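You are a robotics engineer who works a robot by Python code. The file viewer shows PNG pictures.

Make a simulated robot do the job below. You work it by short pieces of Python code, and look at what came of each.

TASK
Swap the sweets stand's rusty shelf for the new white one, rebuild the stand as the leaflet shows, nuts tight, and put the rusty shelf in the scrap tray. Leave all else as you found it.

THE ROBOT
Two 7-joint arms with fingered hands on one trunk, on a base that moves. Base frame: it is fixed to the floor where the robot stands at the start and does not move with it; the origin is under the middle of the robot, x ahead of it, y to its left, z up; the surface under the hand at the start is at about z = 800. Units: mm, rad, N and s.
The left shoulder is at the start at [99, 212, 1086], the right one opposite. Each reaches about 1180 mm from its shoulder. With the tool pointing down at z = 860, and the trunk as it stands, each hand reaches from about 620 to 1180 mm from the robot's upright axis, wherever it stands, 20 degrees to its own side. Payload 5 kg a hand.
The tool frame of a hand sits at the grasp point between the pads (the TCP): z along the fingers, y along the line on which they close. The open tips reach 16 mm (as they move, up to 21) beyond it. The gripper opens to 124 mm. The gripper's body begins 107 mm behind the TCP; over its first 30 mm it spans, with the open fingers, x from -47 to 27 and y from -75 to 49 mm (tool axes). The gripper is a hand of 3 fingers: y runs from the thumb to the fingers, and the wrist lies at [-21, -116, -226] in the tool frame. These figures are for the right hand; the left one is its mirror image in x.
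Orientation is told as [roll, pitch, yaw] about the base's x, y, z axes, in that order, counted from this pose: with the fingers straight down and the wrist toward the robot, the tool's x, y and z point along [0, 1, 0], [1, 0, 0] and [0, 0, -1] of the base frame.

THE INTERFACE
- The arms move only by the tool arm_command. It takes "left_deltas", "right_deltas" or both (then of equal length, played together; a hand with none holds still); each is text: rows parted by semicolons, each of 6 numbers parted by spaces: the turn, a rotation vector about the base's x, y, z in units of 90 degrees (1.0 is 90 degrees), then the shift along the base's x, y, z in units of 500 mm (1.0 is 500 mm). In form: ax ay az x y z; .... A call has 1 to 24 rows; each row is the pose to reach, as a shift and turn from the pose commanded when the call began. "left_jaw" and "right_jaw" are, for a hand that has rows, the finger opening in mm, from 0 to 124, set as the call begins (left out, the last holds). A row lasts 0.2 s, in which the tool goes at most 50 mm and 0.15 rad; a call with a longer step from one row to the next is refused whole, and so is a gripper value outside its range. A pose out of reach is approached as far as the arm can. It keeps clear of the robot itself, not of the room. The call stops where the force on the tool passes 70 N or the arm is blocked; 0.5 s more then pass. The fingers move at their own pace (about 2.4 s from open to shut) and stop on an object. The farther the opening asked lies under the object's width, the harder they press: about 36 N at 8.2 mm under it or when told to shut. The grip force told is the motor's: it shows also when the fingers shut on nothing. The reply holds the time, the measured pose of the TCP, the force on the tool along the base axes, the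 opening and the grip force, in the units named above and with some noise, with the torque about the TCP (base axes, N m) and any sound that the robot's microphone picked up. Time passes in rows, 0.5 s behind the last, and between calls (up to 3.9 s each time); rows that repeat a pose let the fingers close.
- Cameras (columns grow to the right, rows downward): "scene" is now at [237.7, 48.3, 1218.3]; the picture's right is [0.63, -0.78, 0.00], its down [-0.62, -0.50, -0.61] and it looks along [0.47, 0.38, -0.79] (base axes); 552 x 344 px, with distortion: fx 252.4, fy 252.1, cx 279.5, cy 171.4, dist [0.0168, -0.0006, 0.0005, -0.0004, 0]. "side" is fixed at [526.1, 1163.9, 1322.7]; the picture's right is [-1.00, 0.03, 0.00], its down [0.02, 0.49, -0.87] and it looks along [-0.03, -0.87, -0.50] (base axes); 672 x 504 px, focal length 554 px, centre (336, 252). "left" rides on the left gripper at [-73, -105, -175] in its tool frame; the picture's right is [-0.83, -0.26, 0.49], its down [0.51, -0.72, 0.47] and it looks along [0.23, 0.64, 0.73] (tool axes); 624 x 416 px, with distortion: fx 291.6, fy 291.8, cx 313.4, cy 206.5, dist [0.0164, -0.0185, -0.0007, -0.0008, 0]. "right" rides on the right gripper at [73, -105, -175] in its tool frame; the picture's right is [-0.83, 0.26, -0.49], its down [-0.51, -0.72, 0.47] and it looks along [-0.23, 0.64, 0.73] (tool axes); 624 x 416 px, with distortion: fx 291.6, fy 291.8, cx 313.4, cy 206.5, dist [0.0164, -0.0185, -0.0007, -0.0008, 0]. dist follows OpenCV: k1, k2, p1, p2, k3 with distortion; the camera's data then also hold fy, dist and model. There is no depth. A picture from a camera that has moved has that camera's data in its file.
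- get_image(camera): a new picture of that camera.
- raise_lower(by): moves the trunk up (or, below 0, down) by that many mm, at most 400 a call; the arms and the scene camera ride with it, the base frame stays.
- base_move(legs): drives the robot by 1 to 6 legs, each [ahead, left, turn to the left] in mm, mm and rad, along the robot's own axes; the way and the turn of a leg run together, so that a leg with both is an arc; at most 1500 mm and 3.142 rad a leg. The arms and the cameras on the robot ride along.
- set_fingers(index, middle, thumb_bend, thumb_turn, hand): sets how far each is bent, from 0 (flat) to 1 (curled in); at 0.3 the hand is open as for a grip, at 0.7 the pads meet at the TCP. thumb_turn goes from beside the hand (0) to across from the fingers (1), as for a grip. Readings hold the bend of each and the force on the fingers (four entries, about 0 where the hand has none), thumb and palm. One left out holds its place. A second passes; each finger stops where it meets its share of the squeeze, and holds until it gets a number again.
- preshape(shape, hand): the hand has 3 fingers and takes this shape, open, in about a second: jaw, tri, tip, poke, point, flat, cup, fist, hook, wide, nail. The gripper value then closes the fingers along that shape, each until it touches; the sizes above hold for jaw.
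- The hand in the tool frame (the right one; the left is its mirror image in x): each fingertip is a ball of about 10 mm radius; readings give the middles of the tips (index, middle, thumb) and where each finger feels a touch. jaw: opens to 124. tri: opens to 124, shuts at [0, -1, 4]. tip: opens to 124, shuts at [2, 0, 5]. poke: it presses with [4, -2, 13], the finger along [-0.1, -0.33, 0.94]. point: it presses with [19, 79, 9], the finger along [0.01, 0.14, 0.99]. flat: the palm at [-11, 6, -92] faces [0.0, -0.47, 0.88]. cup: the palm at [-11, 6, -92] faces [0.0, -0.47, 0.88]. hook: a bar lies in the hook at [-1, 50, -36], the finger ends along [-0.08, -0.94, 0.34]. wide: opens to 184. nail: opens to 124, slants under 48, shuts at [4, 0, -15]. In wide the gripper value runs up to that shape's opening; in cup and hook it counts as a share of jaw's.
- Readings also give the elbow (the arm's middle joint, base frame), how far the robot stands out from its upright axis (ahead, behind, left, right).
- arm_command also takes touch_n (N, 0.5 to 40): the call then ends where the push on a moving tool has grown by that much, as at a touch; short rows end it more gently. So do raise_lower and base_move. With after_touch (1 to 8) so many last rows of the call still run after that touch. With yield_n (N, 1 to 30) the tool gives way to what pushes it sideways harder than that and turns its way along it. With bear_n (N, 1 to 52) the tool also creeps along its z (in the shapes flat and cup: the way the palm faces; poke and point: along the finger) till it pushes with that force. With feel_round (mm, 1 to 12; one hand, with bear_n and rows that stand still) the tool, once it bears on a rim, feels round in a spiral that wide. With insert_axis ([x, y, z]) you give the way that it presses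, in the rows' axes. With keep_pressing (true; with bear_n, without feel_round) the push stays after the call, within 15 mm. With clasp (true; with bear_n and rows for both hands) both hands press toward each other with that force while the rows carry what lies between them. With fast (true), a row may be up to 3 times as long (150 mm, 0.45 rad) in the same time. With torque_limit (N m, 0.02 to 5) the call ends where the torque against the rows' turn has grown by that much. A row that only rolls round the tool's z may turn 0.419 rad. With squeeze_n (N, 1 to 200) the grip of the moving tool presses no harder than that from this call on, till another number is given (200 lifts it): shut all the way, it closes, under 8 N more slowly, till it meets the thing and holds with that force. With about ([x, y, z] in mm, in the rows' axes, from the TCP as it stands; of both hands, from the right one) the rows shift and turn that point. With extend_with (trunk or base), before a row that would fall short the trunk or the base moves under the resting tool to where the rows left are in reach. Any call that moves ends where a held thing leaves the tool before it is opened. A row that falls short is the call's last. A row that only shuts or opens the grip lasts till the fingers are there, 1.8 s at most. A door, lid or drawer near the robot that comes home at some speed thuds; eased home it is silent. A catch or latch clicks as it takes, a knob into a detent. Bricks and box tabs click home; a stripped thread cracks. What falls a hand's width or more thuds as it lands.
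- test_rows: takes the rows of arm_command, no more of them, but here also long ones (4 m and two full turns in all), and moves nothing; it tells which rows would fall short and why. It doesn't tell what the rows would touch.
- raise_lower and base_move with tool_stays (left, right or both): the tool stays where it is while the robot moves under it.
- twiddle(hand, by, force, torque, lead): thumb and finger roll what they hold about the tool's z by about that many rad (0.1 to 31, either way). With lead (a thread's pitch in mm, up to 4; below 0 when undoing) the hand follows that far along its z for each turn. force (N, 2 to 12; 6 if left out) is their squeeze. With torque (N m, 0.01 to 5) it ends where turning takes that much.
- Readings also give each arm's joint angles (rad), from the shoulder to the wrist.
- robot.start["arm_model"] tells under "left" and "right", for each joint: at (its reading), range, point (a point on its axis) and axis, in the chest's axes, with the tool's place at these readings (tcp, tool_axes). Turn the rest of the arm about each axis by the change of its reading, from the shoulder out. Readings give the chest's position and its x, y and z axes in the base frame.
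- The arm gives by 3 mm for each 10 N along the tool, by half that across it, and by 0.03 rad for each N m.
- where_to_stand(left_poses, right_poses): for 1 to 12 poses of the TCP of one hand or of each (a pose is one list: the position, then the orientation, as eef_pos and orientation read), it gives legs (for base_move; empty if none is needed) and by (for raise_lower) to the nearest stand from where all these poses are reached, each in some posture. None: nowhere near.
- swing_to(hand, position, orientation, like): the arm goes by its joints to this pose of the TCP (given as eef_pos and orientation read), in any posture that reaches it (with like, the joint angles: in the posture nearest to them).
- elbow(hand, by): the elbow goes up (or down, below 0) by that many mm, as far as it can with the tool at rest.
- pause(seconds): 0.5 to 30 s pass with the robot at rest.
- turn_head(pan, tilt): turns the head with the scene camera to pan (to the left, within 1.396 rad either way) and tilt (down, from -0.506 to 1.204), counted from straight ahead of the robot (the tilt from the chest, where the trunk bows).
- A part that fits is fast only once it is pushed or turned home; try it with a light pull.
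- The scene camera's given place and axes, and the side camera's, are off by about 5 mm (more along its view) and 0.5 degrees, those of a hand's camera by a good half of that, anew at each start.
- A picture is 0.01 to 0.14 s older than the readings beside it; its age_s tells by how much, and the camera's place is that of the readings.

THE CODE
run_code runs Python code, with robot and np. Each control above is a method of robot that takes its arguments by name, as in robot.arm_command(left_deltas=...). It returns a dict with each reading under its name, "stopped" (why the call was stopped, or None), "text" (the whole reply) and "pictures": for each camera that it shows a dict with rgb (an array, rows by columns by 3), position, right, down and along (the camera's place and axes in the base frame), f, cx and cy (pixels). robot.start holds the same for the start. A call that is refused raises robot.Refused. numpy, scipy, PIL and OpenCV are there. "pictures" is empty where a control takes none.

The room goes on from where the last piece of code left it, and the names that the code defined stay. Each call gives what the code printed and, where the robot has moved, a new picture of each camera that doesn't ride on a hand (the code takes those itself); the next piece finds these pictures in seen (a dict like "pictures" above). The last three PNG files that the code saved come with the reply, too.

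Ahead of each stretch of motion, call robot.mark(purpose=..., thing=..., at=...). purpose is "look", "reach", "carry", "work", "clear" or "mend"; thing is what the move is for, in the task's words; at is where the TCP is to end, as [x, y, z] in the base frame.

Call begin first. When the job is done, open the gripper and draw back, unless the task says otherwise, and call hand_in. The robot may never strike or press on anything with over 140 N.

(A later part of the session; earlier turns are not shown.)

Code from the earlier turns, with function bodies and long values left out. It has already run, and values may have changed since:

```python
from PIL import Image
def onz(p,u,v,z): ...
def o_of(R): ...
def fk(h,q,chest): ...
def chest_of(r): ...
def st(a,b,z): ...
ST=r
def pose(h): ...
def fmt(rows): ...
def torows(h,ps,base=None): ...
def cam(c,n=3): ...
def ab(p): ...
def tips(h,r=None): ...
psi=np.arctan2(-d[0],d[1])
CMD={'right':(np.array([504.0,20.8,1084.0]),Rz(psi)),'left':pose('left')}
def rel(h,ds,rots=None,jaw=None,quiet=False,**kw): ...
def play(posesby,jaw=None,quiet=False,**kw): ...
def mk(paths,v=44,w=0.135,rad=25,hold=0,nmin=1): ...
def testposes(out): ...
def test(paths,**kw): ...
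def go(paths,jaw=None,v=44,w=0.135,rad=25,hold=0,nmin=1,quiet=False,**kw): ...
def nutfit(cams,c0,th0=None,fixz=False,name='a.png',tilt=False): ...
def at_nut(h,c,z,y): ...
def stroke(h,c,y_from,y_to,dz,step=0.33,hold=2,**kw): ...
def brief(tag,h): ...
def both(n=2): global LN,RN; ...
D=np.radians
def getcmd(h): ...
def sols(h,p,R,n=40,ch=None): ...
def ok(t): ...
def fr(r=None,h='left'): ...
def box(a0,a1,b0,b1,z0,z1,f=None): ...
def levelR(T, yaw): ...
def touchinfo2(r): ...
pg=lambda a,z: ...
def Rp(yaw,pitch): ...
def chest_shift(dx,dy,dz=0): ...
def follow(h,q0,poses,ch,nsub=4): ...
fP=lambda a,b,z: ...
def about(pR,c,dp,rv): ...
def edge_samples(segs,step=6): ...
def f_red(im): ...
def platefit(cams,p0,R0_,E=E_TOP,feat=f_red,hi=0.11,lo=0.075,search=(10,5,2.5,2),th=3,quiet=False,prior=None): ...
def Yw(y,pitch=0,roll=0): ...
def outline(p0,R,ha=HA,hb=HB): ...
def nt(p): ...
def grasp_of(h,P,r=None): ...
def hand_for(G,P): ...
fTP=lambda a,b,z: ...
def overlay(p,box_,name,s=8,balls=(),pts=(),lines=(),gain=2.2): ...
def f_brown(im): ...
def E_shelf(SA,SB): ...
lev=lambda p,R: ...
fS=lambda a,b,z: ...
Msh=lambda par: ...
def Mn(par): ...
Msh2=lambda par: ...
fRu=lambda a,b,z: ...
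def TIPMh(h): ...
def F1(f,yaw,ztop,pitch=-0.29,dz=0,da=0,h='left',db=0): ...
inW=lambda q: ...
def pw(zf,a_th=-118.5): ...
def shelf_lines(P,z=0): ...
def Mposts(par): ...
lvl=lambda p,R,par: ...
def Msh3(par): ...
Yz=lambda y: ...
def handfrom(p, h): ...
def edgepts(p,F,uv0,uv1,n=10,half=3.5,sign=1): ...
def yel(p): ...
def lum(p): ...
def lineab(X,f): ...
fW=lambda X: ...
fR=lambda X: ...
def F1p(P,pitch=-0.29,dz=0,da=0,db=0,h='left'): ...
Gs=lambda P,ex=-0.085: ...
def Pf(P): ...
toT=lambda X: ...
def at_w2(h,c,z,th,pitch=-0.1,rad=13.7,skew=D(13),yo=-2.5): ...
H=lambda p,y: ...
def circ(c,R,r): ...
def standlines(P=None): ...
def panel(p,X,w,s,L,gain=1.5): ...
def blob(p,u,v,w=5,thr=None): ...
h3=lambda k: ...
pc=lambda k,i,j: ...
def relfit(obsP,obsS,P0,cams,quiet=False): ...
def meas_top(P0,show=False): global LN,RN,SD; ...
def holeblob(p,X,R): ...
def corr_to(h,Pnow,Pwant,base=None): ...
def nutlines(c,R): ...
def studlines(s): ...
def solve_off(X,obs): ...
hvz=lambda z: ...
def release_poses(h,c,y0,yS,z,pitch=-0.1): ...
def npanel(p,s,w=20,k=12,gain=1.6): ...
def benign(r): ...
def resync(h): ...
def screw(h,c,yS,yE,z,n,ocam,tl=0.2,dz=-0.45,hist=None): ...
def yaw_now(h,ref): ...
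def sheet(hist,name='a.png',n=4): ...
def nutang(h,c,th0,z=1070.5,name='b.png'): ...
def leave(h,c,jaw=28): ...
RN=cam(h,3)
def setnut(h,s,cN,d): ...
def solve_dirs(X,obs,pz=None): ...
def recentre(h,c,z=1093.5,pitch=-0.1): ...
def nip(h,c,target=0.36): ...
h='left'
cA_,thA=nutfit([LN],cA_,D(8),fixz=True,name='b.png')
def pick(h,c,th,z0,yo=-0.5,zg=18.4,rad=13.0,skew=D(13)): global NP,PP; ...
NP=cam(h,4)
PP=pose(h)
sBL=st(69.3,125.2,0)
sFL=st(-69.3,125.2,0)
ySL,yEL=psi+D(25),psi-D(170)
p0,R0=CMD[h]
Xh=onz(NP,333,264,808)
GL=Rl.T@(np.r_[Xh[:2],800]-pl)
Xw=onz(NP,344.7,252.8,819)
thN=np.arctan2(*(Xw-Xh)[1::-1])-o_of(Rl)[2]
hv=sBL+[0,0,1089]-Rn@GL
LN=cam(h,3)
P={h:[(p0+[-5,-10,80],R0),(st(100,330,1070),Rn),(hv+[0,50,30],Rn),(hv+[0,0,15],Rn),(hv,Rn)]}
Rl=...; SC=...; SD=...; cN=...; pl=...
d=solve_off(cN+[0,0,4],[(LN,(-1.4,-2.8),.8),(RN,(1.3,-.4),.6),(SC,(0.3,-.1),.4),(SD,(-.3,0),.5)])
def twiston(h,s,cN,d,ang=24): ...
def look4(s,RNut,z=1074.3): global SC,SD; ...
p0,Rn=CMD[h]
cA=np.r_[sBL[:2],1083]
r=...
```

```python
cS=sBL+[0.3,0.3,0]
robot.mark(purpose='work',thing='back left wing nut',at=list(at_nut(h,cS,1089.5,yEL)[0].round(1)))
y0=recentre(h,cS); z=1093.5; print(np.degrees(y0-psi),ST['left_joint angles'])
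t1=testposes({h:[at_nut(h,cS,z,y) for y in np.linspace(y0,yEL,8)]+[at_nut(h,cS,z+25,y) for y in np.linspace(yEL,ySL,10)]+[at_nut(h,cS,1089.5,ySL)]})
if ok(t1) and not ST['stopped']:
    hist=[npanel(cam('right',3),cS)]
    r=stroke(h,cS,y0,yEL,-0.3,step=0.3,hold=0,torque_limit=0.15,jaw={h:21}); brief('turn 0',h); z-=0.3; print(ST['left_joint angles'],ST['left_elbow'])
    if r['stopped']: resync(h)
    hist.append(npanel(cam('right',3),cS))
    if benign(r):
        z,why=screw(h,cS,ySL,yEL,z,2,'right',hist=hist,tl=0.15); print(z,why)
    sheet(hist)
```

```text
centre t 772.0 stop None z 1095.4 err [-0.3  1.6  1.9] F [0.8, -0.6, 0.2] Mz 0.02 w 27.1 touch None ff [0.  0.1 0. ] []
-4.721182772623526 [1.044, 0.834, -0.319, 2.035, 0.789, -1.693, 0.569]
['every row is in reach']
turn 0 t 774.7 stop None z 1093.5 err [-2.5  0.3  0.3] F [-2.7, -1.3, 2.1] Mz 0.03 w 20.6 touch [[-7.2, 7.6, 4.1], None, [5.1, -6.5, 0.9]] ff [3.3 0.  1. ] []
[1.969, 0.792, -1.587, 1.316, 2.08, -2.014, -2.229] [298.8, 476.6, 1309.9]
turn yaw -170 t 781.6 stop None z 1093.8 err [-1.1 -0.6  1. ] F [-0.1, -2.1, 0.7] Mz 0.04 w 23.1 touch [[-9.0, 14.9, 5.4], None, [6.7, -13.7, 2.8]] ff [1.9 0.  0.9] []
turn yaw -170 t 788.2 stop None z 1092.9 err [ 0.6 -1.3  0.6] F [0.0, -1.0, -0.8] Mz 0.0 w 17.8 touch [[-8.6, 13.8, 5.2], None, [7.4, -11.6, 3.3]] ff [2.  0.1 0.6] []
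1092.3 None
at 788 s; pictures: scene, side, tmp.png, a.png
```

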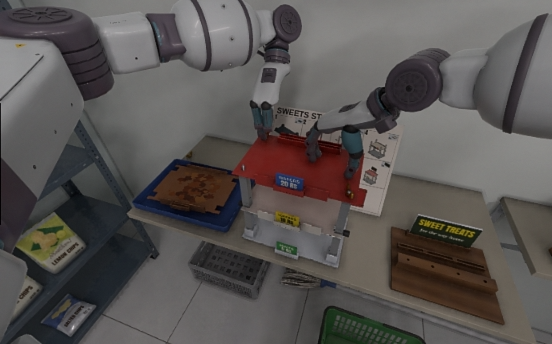

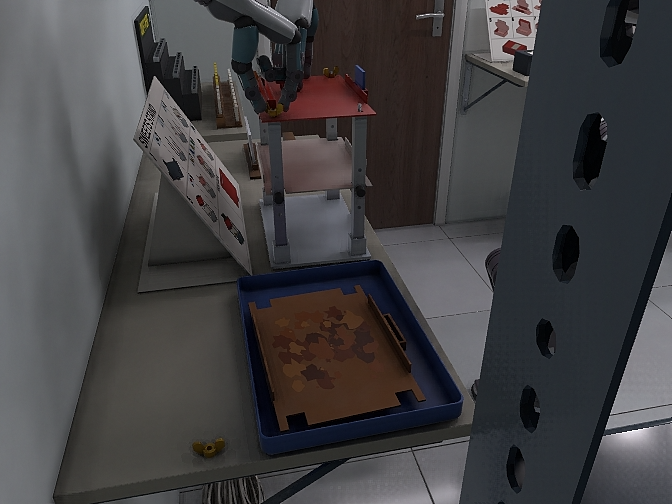

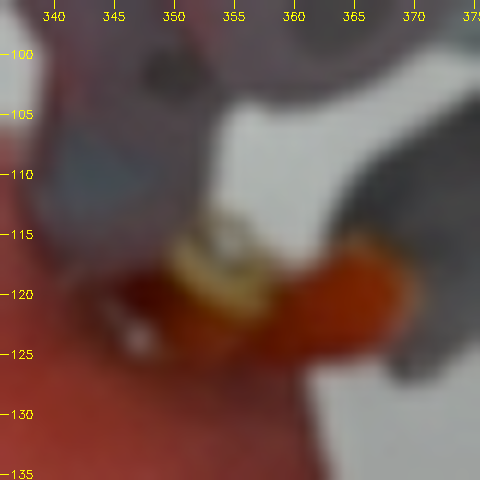

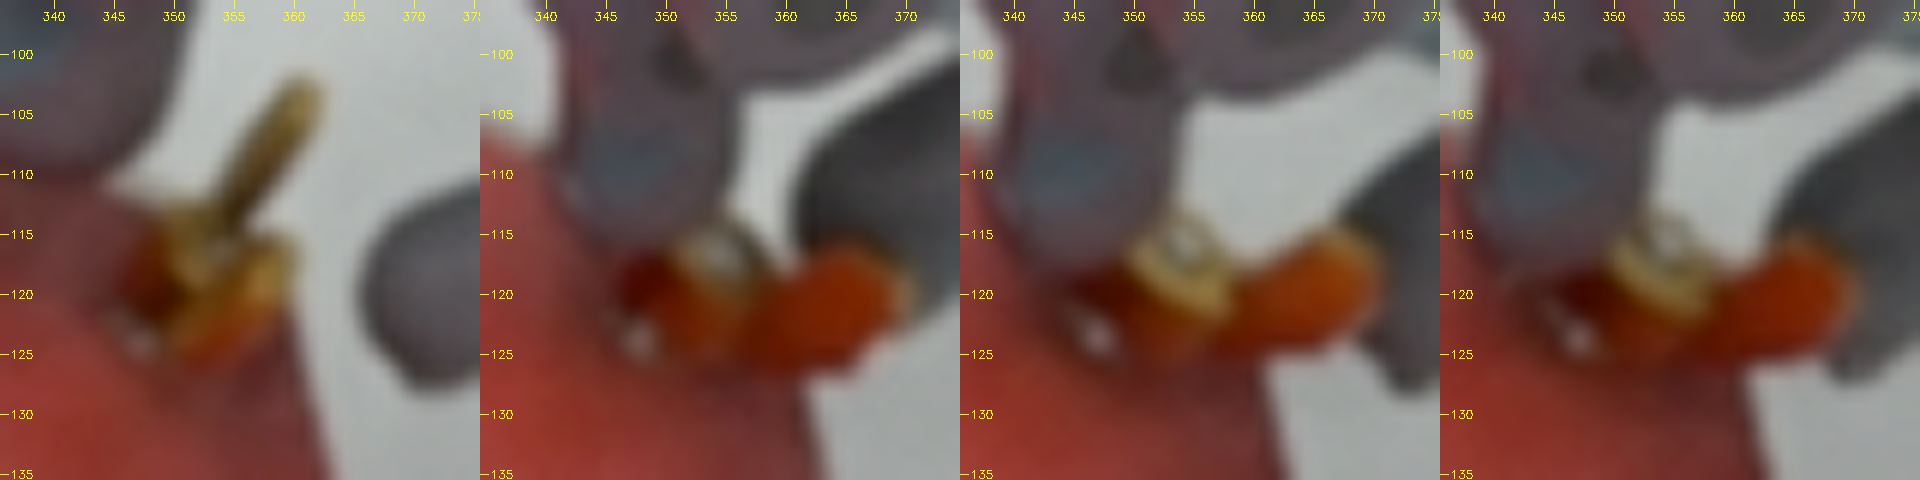

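```python
hist=[]
z,why=screw(h,cS,ySL,yEL,z,7,'right',hist=hist,tl=0.15); print(z,why); sheet(hist); print(ST['left_joint angles'],touchinfo2(ST))
```

```text
turn yaw -170 t 795.0 stop None z 1092.1 err [-0.9 -0.8  0.2] F [0.5, -1.2, 0.8] Mz 0.06 w 18.0 touch [[-7.2, 12.8, 5.4], None, [6.8, -12.9, 3.0]] ff [1.9 0.  0.6] []
turn yaw -170 t 801.6 stop None z 1092.9 err [-0.3  0.9  1.5] F [0.0, -1.5, 1.4] Mz 0.05 w 21.3 touch [[-8.5, 16.5, 4.9], None, None] ff [2.  0.1 0.2] []
turn yaw -170 t 808.4 stop None z 1090.7 err [-0.4  0.4 -0.2] F [-1.0, -0.6, 1.0] Mz 0.05 w 18.0 touch [[-8.9, 14.5, 4.1], None, [7.1, -13.1, 3.8]] ff [1.6 0.  0.8] []
turn yaw -170 t 815.1 stop None z 1089.7 err [-1.3 -0.7 -0.8] F [-0.1, 0.3, 1.6] Mz 0.04 w 18.1 touch [[-7.7, 13.8, 4.4], None, [6.5, -13.1, 2.6]] ff [1.5 0.  0.9] []
turn yaw -170 t 821.6 stop None z 1089.8 err [ 0.7 -0.5 -0.2] F [-0.1, -1.7, 0.8] Mz 0.03 w 15.3 touch [[-8.2, 14.3, 6.5], None, [6.9, -10.9, 3.4]] ff [2.4 0.  0.3] []
turn yaw -135 t 828.0 stop stopped in row 11 (left hand): the torque grew by the amount asked; the commanded pose is now the measured one z 1089.6 err [ 0.2 -0.2  0.3] F [1.3, -1.1, 0.9] Mz 0.02 w 20.5 touch [[-8.8, 16.0, 5.1], None, [7.2, -13.4, 2.7]] ff [2.8 0.1 1.3] []
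1089.5999999999997 torque
[1.965, 0.913, -1.578, 1.374, 2.215, -1.703, -1.745] ["left joints allow a turn about the tool's z of: [1.396, -4.363]", 'stopped in row 11 (left hand): the torque grew by the amount asked; the commanded pose is now the measured one']
at 828 s; pictures: scene, side, tmp.png, a.png
```

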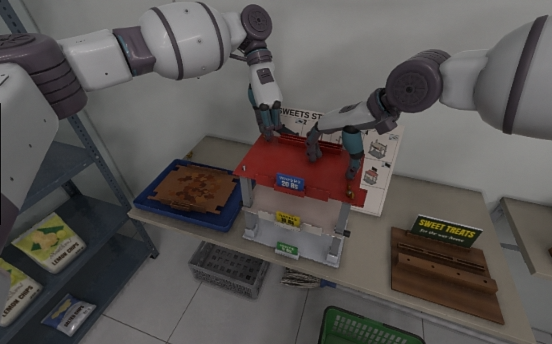

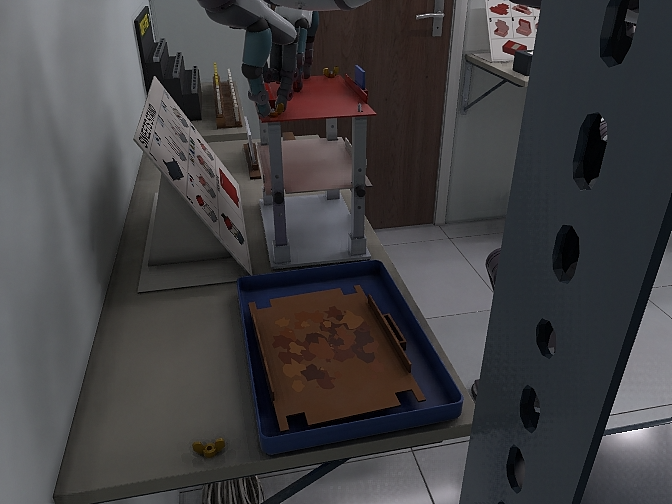

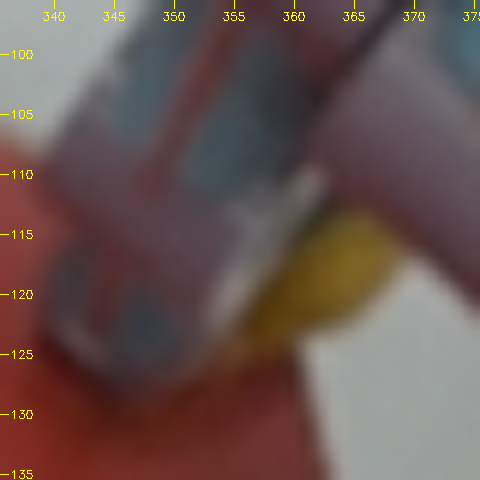

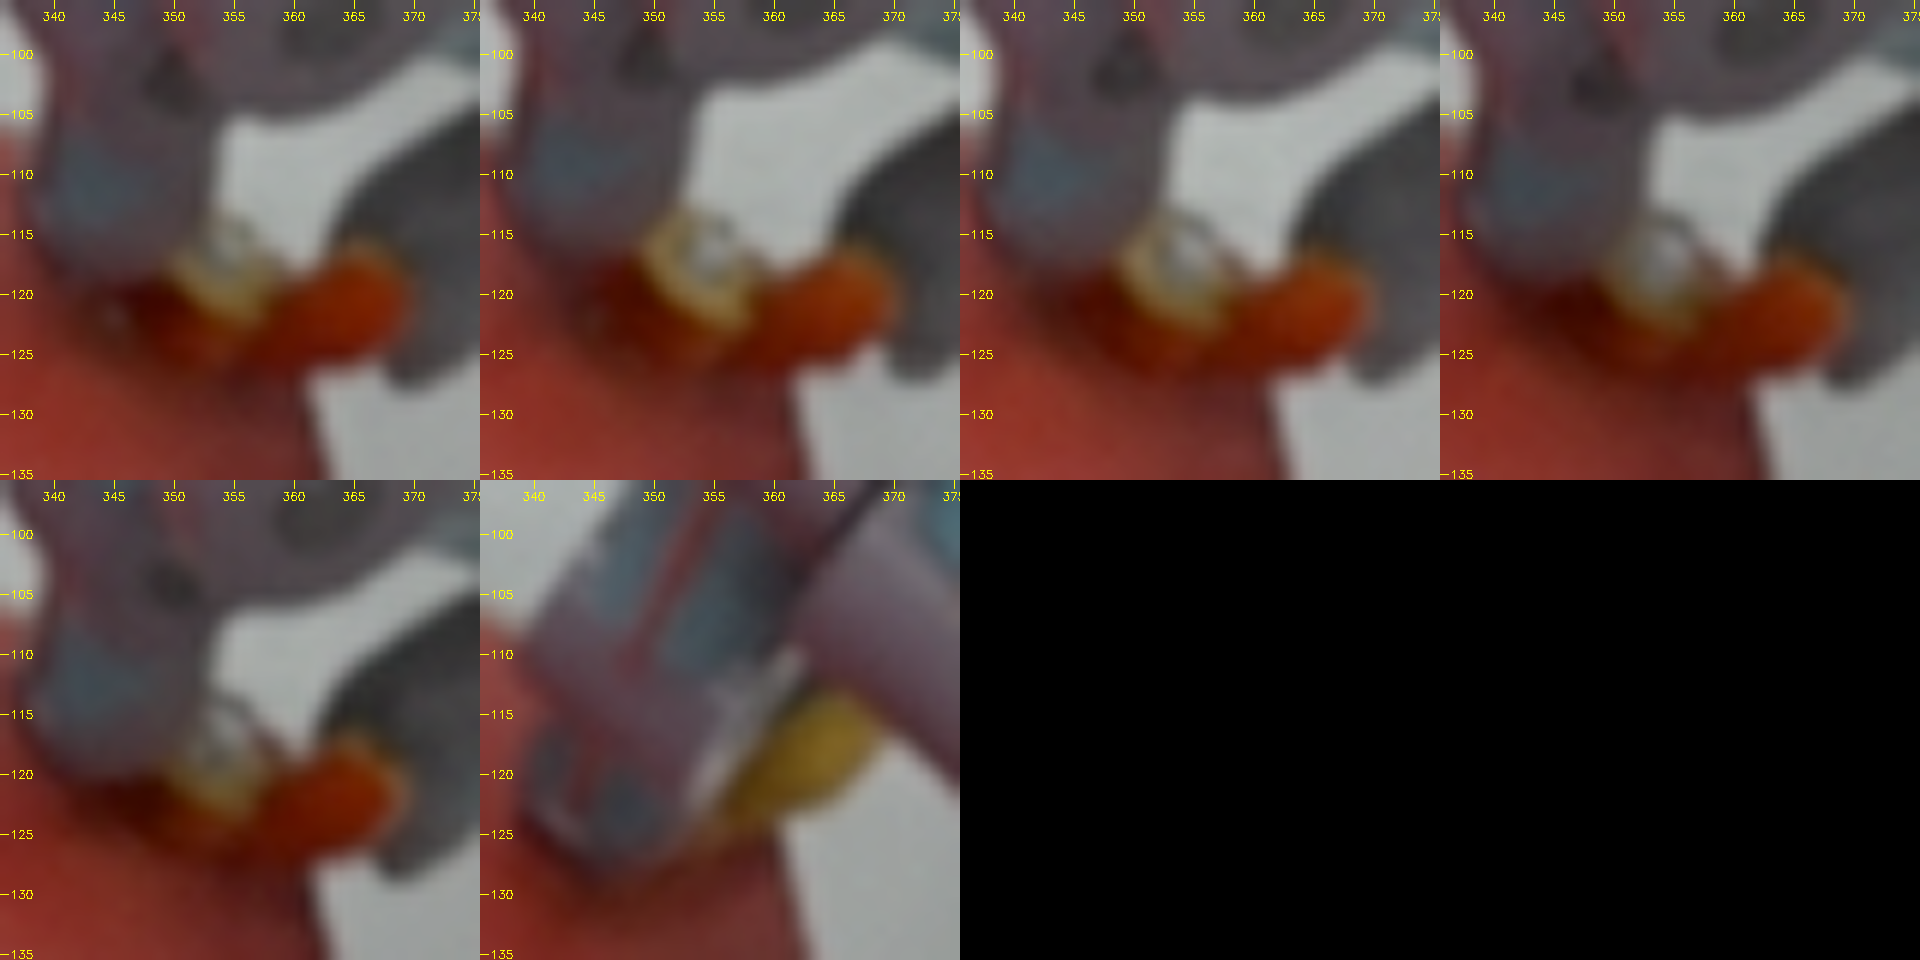

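```python
r=nip(h,cS,target=0.37); print(ST['left_joint angles'])
RN=cam('right',3); Image.fromarray(npanel(RN,cS,25,12)).save('a.png')
```

```text
nut [ 582.2  283.6 1070.5] ab [  59.6  120.7 1070.5] wing deg rel stand 54.3 score -0.41 
hand -134.72530648780727 nut -125.65200598112538
tight t 831.4 stop stopped in row 7 (left hand): the torque grew by the amount asked; the commanded pose is now the measured one z 1090.2 err [ 0.1 -0.6 -0.2] F [0.4, -4.1, -0.8] Mz 0.33 w 19.0 touch [[-7.4, 17.1, 4.7], None, [1.4, -10.2, 1.5]] ff [13.4  0.1 10.1] []
nut [ 578.3  282.1 1070.5] ab [  55.5  119.8 1070.5] wing deg rel stand 49.3 score 0.18 
hand -156.49770270277853 nut -130.73836207461088 [[-1.4, 20.1, 4.9], [12.3, -3.1, -71.9], [-6.2, -13.7, 1.7]] ["left joints allow a turn about the tool's z of: [1.047, -4.887]", 'stopped in row 7 (left hand): the torque grew by the amount asked; the commanded pose is now the measured one']
[1.993, 0.827, -1.595, 1.316, 2.168, -1.909, -2.039]
at 831 s; pictures: scene, side, b.png, tmp.png, a.png
```

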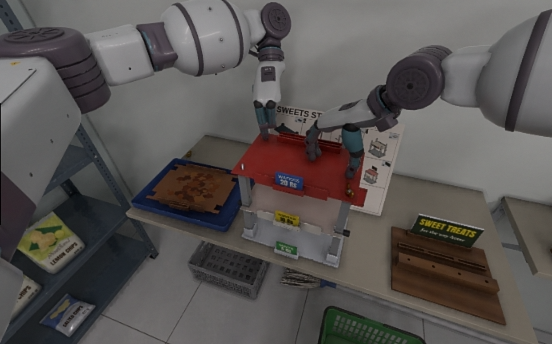

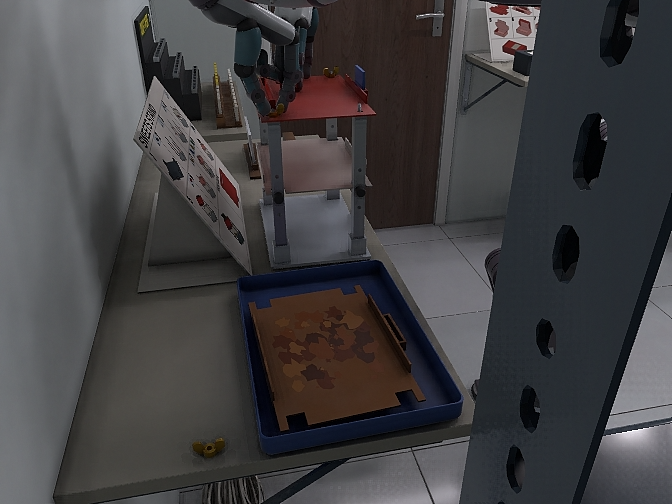

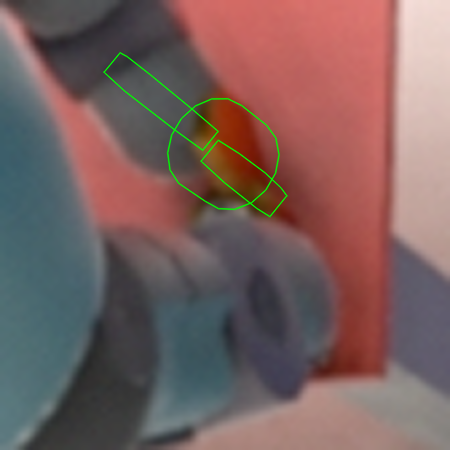

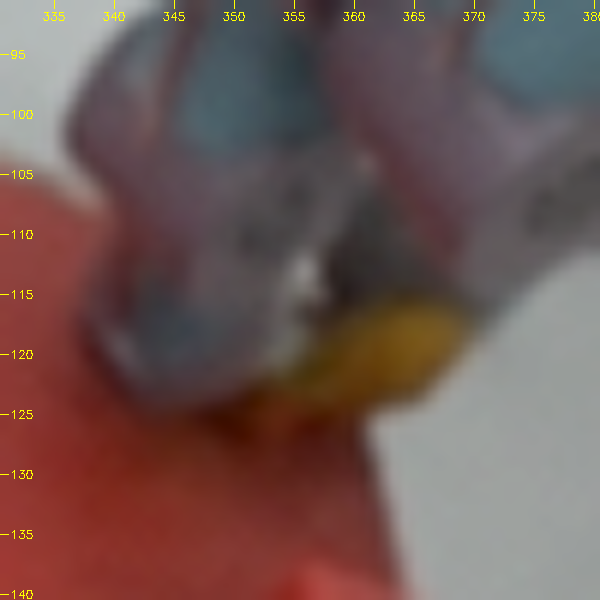

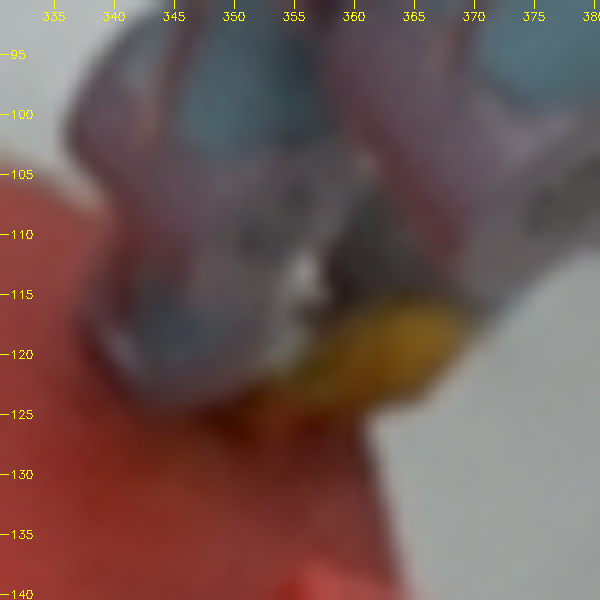

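```python
def testposes(out):
    a={}
    for h_,ps in out.items():
        k=int(np.ceil(len(ps)/24)); ps=ps[::-1][::k][::-1]; rows=np.array(torows(h_,ps,CMD[h_])); prev=np.zeros(3)
        for r_ in rows:
            v=r_[:3]; n=np.linalg.norm(v)
            if n>1e-6:
                alt=v*(n-4)/n
                if np.linalg.norm(alt-prev)<np.linalg.norm(v-prev): r_[:3]=alt
            prev=r_[:3].copy()
        a[h_+'_deltas']=fmt(list(rows))
    t=robot.test_rows(**a)['text']; print([l for l in t.split('\n') if 'fingertips at' not in l]); return t
lv=leave(h,cS)
robot.mark(purpose='clear',thing='back left wing nut',at=list(lv[-1][0].round(1)))
r=play({h:lv},jaw={h:28},quiet=True); brief('off',h)
if r['stopped']: resync(h)
RN=cam('right',3); Image.fromarray(npanel(RN,cS,25,14)).save('a.png')
for sk in (13,0,-10):
    pn,Rn=at_w2(h,cA_,818.5,thA+np.pi,yo=-0.5,rad=13,skew=D(sk))
    P={h:[(st(60,200,1130),Rp(psi-1.5,-.02)),(st(90,330,1080),Rp(psi-.2,-.05)),(pn+[0,-50,140],Rp(1.3,-.1)),(pn+[0,0,60],Rn),(pn+[0,0,30],Rn),(pn,Rn)]}
    print(sk,np.degrees(o_of(Rn)[2])); t=test(P)
```

```text
off t 832.6 stop None z 1118.9 err [0.8 1.  1. ] F [-0.1, 0.3, -0.1] Mz 0.0 w 29.5 touch None ff [0.1 0.1 0. ] []
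13 111.11113154025914
['every row is in reach']
0 98.11113154025914
['every row is in reach']
-10 88.11113154025915
['every row is in reach']
at 833 s; pictures: scene, side, tmp.png, a.png
```

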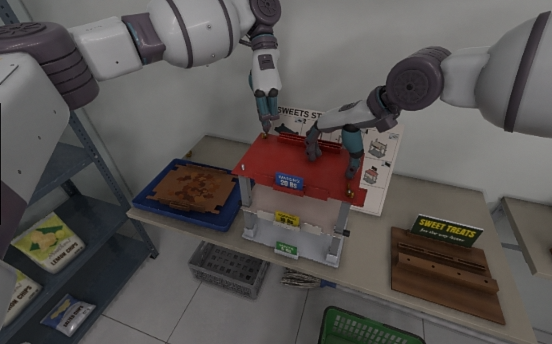

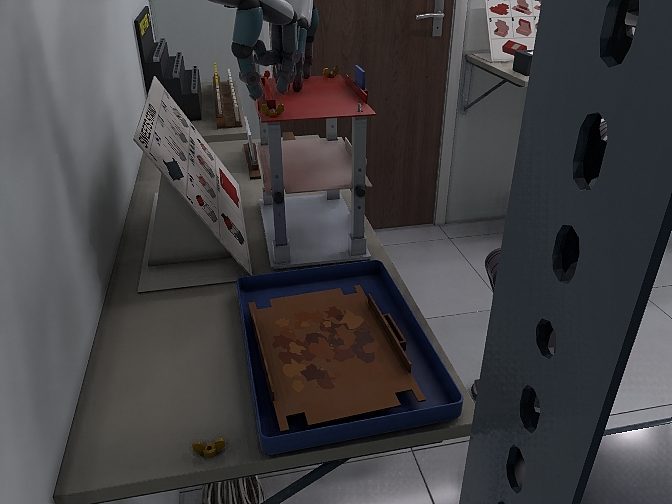

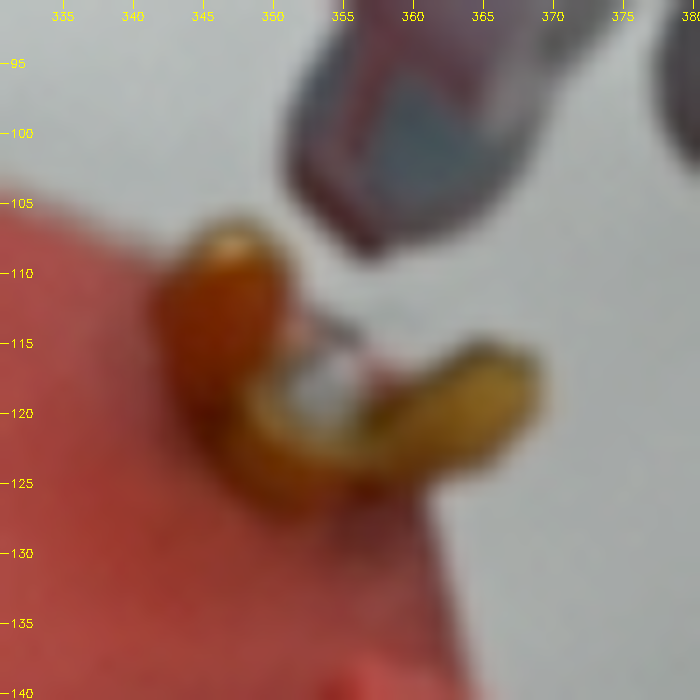

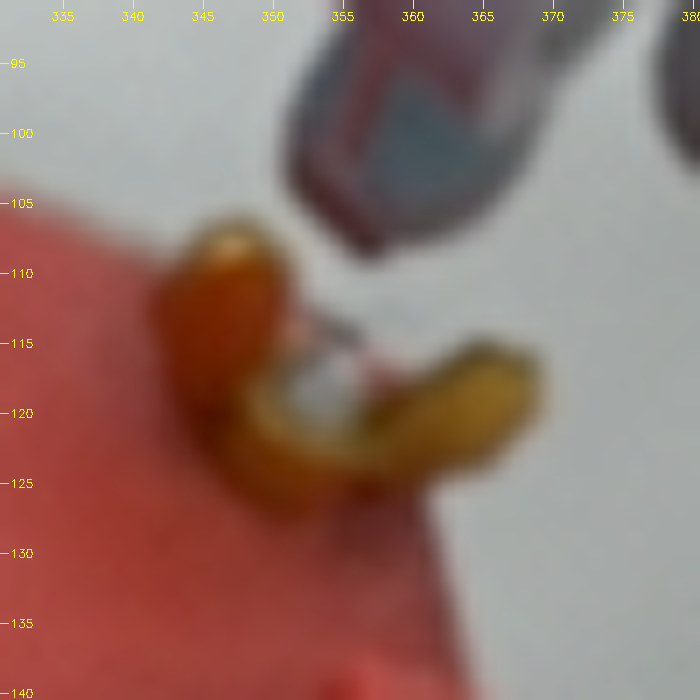

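```python
ch=chest_of(ST)
def armclear(q,h='left'):
    pp,RR,pts,axs=fk(h,q,ch); best=1e9
    for A0,A1,rad_ in ((pts[1],pts[3],70),(pts[3],pts[5],70)):
        for t in np.linspace(0,1,15):
            X=ab(A0*(1-t)+A1*t); dd=np.maximum(np.abs(X[:2])-[106,145],0); dz=max(X[2]-1090,0); best=min(best,np.linalg.norm(np.r_[dd,dz])-rad_)
    return round(best)
pn,Rn=at_w2(h,cA_,818.5,thA+np.pi,yo=-0.5,rad=13,skew=D(10))
P={h:[(st(60,200,1130),Rp(psi-1.5,-.02)),(st(90,330,1080),Rp(psi-.2,-.05)),(pn+[0,-50,140],Rp(1.3,-.1)),(pn+[0,0,60],Rn),(pn+[0,0,30],Rn)]}
ps=mk(P)[h]; print(len(ps))
for q0 in (ST['left_joint angles'],):
    for o,pR in zip(follow(h,q0,ps[::3],ch),ps[::3]): print(pR[0].round(),round(np.degrees(o_of(pR[1])[2])),o[0],o[1],o[2].round(1),o[3].round(),armclear(o[2]))
S=sols(h,pn,Rn,60,ch)
for s in S[::5]: print(round(s[0],2),s[1].round(1),s[2].round(),armclear(s[1]))
```

```text
34
[ 592.  294. 1119.] -133 0.0 0.18 [ 2.   0.9 -1.5  1.3  2.2 -1.8 -1.8] [ 267.  506. 1313.] 190
[ 583.  322. 1123.] -110 0.0 0.36 [ 2.   1.  -1.5  1.4  2.2 -1.6 -1.5] [ 217.  543. 1303.] 212
[ 574.  351. 1128.] -87 0.0 0.56 [ 1.9  1.2 -1.4  1.5  2.2 -1.4 -1.2] [ 161.  575. 1294.] 237
[ 573.  387. 1121.] -64 0.0 0.76 [ 1.9  1.3 -1.4  1.6  2.  -1.2 -0.9] [ 108.  597. 1288.] 253
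[ 576.  428. 1105.] -41 0.0 0.82 [ 1.8  1.4 -1.3  1.7  1.9 -1.1 -0.5] [  63.  609. 1285.] 257
[ 579.  469. 1090.] -18 0.0 0.75 [ 1.8  1.4 -1.3  1.8  1.6 -0.9 -0. ] [  32.  615. 1286.] 251
[ 587.  512. 1067.] 5 0.0 0.72 [ 1.7  1.4 -1.3  1.8  1.2 -0.9  0.5] [  25.  616. 1282.] 232
[ 605.  562. 1031.] 28 0.0 0.77 [ 1.7  1.4 -1.3  1.7  0.9 -1.1  0.9] [  48.  612. 1270.] 203
[623. 611. 995.] 51 0.0 0.77 [ 1.6  1.3 -1.3  1.6  0.8 -1.2  1.3] [  89.  600. 1250.] 178
[640. 659. 959.] 74 0.0 0.59 [ 1.6  1.2 -1.3  1.4  0.7 -1.4  1.6] [ 143.  577. 1225.] 167
[641. 695. 905.] 97 0.0 0.44 [ 1.6  1.  -1.3  1.1  0.7 -1.6  1.8] [ 200.  542. 1196.] 173
[641. 711. 849.] 108 0.0 0.45 [ 1.5  0.9 -1.3  0.9  0.7 -1.6  1.9] [ 238.  507. 1169.] 180
0.63 [ 1.7  0.9 -1.9  0.8 -2.1  1.4 -1.1] [ 267.  496. 1214.] 174
0.51 [ 1.2  0.4  0.4  0.8 -0.8 -1.5  1.3] [ 288.  339. 1013.] 45
0.49 [ 1.8  0.8 -2.1  0.8  1.2 -1.3  2.1] [ 277.  491. 1232.] 172
0.42 [ 1.8  0.1  1.9  0.8 -2.4 -0.8  1.3] [ 410.  247. 1192.] 3
0.34 [ 1.9  0.8 -2.2  0.8  1.3 -1.3  2.1] [ 286.  485. 1246.] 169
0.31 [ 1.9  0.2  2.3  0.8  0.2  0.8 -1.6] [ 412.  275. 1241.] 43
0.22 [ 1.4  0.8 -1.   0.8 -2.6  1.6 -1.3] [ 238.  488. 1123.] 166
0.04 [-1.1  2.5  0.3  0.8 -1.3  1.1 -1.1] [ 334.  435. 1294.] 149
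0.03 [-1.1  2.5  0.4  0.8  1.7 -1.1  2.1] [ 328.  442. 1290.] 152
at 833 s; pictures: none, as the robot has not moved
```

```python
robot.mark(purpose='reach',thing='fourth wing nut',at=list(pn.round(1)))
if ok(test(P)):
    r=go(P,hold=2,jaw={h:20}); print(r['left_elbow'],armclear(r['left_joint angles']))
    LN=cam('left',4); cA_,thA2=nutfit([LN],cA_,thA,fixz=True,name='a.png'); print(np.degrees(thA2)); overlay(LN,(270,220,400,340),'b.png',7,tips(h))
```

```text
['every row is in reach']
t 840.5 stopped: None
left pos [640.7, 711.2, 849.4] ori [-0.005, -0.096, 1.881] err [0.1 0.1 0.9] [-0.002 -0.006 -0.006] F [-0.2, 0.5, 0.3] M [0.02, -0.02, -0.02] w 16.7 gf 0.1 q [1.731, 0.906, -1.77, 0.901, 0.976, -1.454, 2.004]
[253.8, 513.1, 1215.8] 180
nut [655.9 713.3 800. ] ab [196.4 534.6 800. ] wing deg rel stand 177.3 score -3.67 
5.82340380312136
at 840 s; pictures: scene, side, a.png, b.png
```

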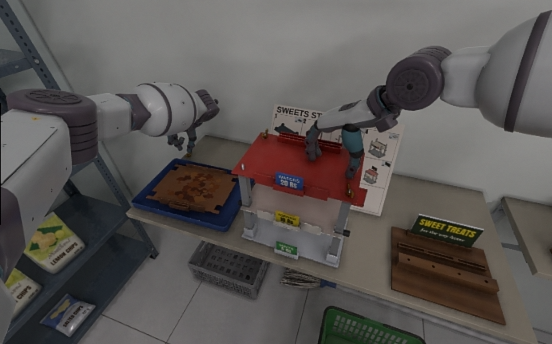

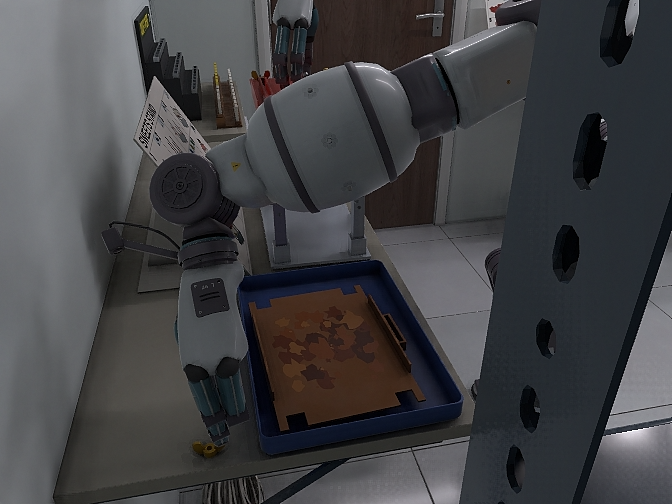

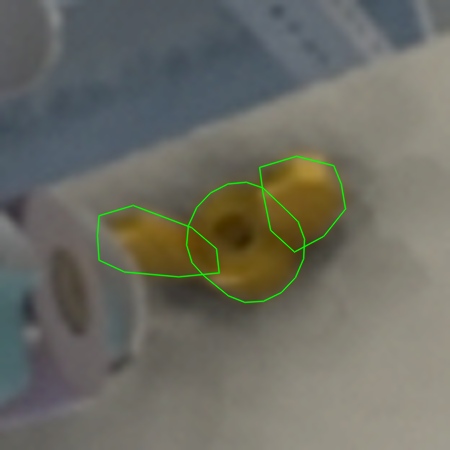

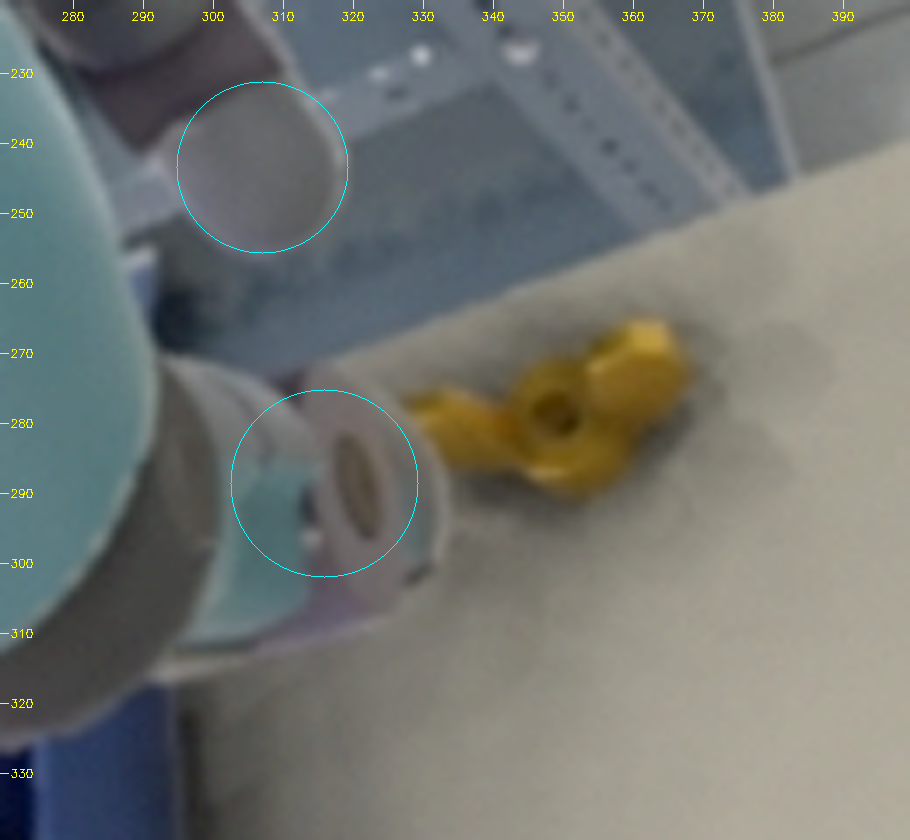

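```python
pn,Rn=at_w2(h,cA_,818.3,D(187),yo=-1.0,rad=13,skew=D(11))
r=play({h:[(pn+[0,0,z],Rn) for z in (26,18,11,6,2.5,0.5,0)]},touch_n=4,quiet=True); brief('down',h)
if r['stopped']: resync(h)
if benign(r):
    r=rel(h,[np.zeros(3)]*3,jaw=0,squeeze_n=12,quiet=True); fr(h=h)
    if r['stopped']: resync(h); r=rel(h,[np.zeros(3)]*2,jaw=0,quiet=True); fr(h=h)
NP=cam(h,4); PP=pose(h); overlay(NP,(290,230,370,310),'c.png',12,tips(h))
```

```text
down t 842.8 stop None z 819.7 err [-2.1  0.9  1.3] F [0.2, -0.1, 1.9] Mz 0.04 w 17.7 touch [None, None, [-6.0, -25.4, 17.4]] ff [0.  0.1 1.3] []
t 844.7 tip pos [638.5, 713.0, 819.5] bend [0.68, 0.99, 0.69, 1.0] tips [[-4.0, 4.4, 4.6], [11.8, -5.0, -67.2], [0.1, -13.8, 4.2]] ff [13.6, 0.1, 0.0, 0.0, 13.4, 0.0] w 0.1 gf 11.8 F [-0.07, 0.17, 0.55] M [0.0, -0.02, 0.01] stopped None
left_touch [[-2.3, -1.3, 4.5], None, [-2.0, -6.7, 3.6]]
at 845 s; pictures: scene, side, c.png
```

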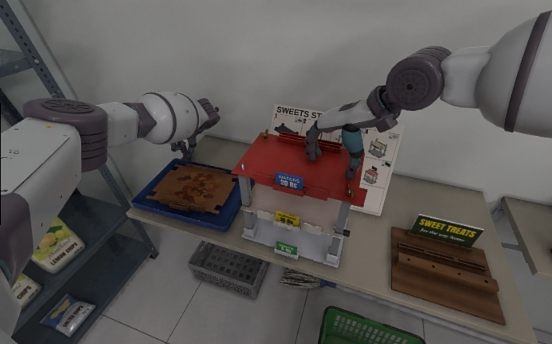

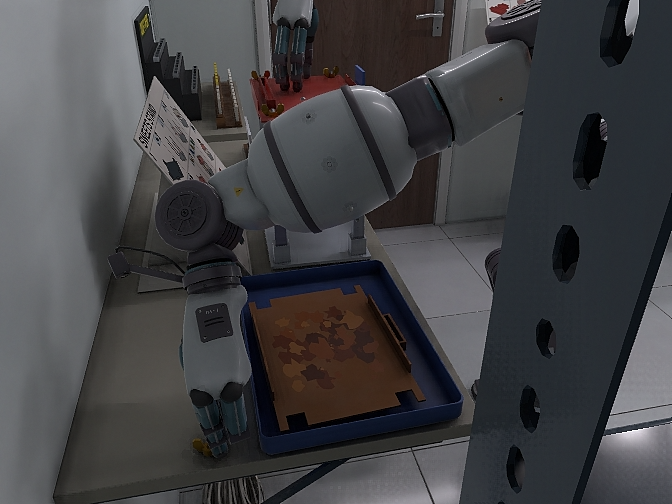

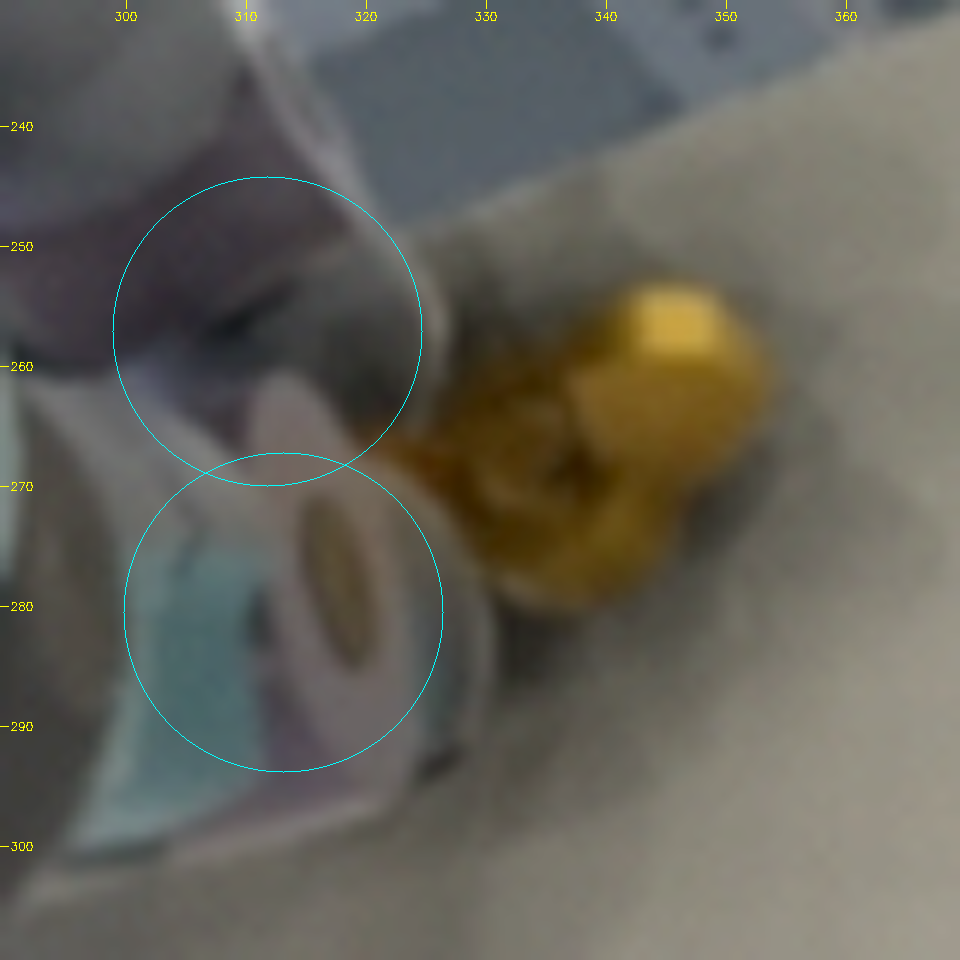

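```python
pl,Rl=PP; Xh=onz(NP,333.7,267.7,808); GL=Rl.T@(np.r_[Xh[:2],800]-pl); Xw=onz(NP,345.7,256.5,819); thN=np.arctan2(*(Xw-Xh)[1::-1])-o_of(Rl)[2]; print(GL.round(1),np.degrees(thN))
p0,R0=CMD[h]; yP=psi+D(15); Rn=Rp(yP,-0.1); hv=sFL+[0,0,1089]-Rn@GL
P={h:[(p0+[0,0,70],R0),(st(20,350,1060),Rp(yP+.35,-.1)),(hv+[5,55,32],Rn),(hv+[0,0,15],Rn),(hv,Rn)]}
if ok(test(P)):
    robot.mark(purpose='carry',thing='fourth wing nut',at=list((hv-[0,0,14.7]).round(1)))
    r=go(P,hold=2,rad=15,w=0.11); fr(h=h)
    both(5); SC=cam('scene',5); SD=cam('side',5)
    pl,Rl=pose(h); cN=pl+Rl@GL; print(ab(cN)-[-69.3,125.2,0]); RNut=Yz(yP+thN); s=sFL
    L=nutlines(cN,RNut)+studlines(s)
    ims=[panel(LN,s+[0,0,1088],25,10,L,1.9),panel(RN,s+[0,0,1085],20,12,L),panel(SC,s+[0,0,1085],12,20,L,1.5),panel(SD,s+[0,0,1085],12,20,L,1.5)]
    Image.fromarray(np.hstack([np.pad(i,((0,1000-i.shape[0]),(0,0),(0,0))) for i in ims])).save('a.png'); fr(h='right')
```

```text
[-15.7  -9.7  18.7] -105.38894448898252
['every row is in reach']
t 849.8 stopped: None
left pos [452.4, 286.6, 1106.0] ori [-0.003, -0.1, 0.403] err [-2.5  0.2 -2.6] [-0.003 -0.001 -0.008] F [-0.7, 0.1, -0.5] M [-0.01, 0.02, -0.05] w 0.1 gf 11.8 q [2.065, 1.375, -1.639, 2.45, 0.885, -1.482, 1.459]
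t 849.8 tip pos [452.4, 286.6, 1106.0] bend [0.68, 1.0, 0.69, 1.0] tips [[-4.9, 4.6, 4.9], [11.9, -2.5, -70.7], [-1.2, -12.4, 3.7]] ff [14.1, 0.0, 0.0, 0.1, 14.2, 0.0] w 0.1 gf 11.8 F [-0.04, -0.1, -0.12] M [-0.01, 0.02, -0.05] stopped None
left_touch [[-2.6, -2.0, 5.0], None, [-3.5, -5.5, 4.1]]
[  -2.5    0.6 1086.4]
t 849.8 jaw pos [551.9, 84.6, 1086.8] bend [0.45, 0.45, 0.44, 1.0] tips [[7.4, 48.5, 4.3], [-16.0, 48.9, 4.4], [-1.2, -50.4, 3.7]] ff [6.6, 3.0, 0.0, 0.0, 11.1, 0.1] w 79.2 gf 1.0 F [0.2, 0.17, 20.79] M [-0.13, 0.17, 0.02] stopped None
right_touch [[13.3, 53.4, 14.7], [-11.4, 47.9, 15.6], [4.0, -57.3, 15.0]]
at 850 s; pictures: scene, side, tmp.png, a.png
```

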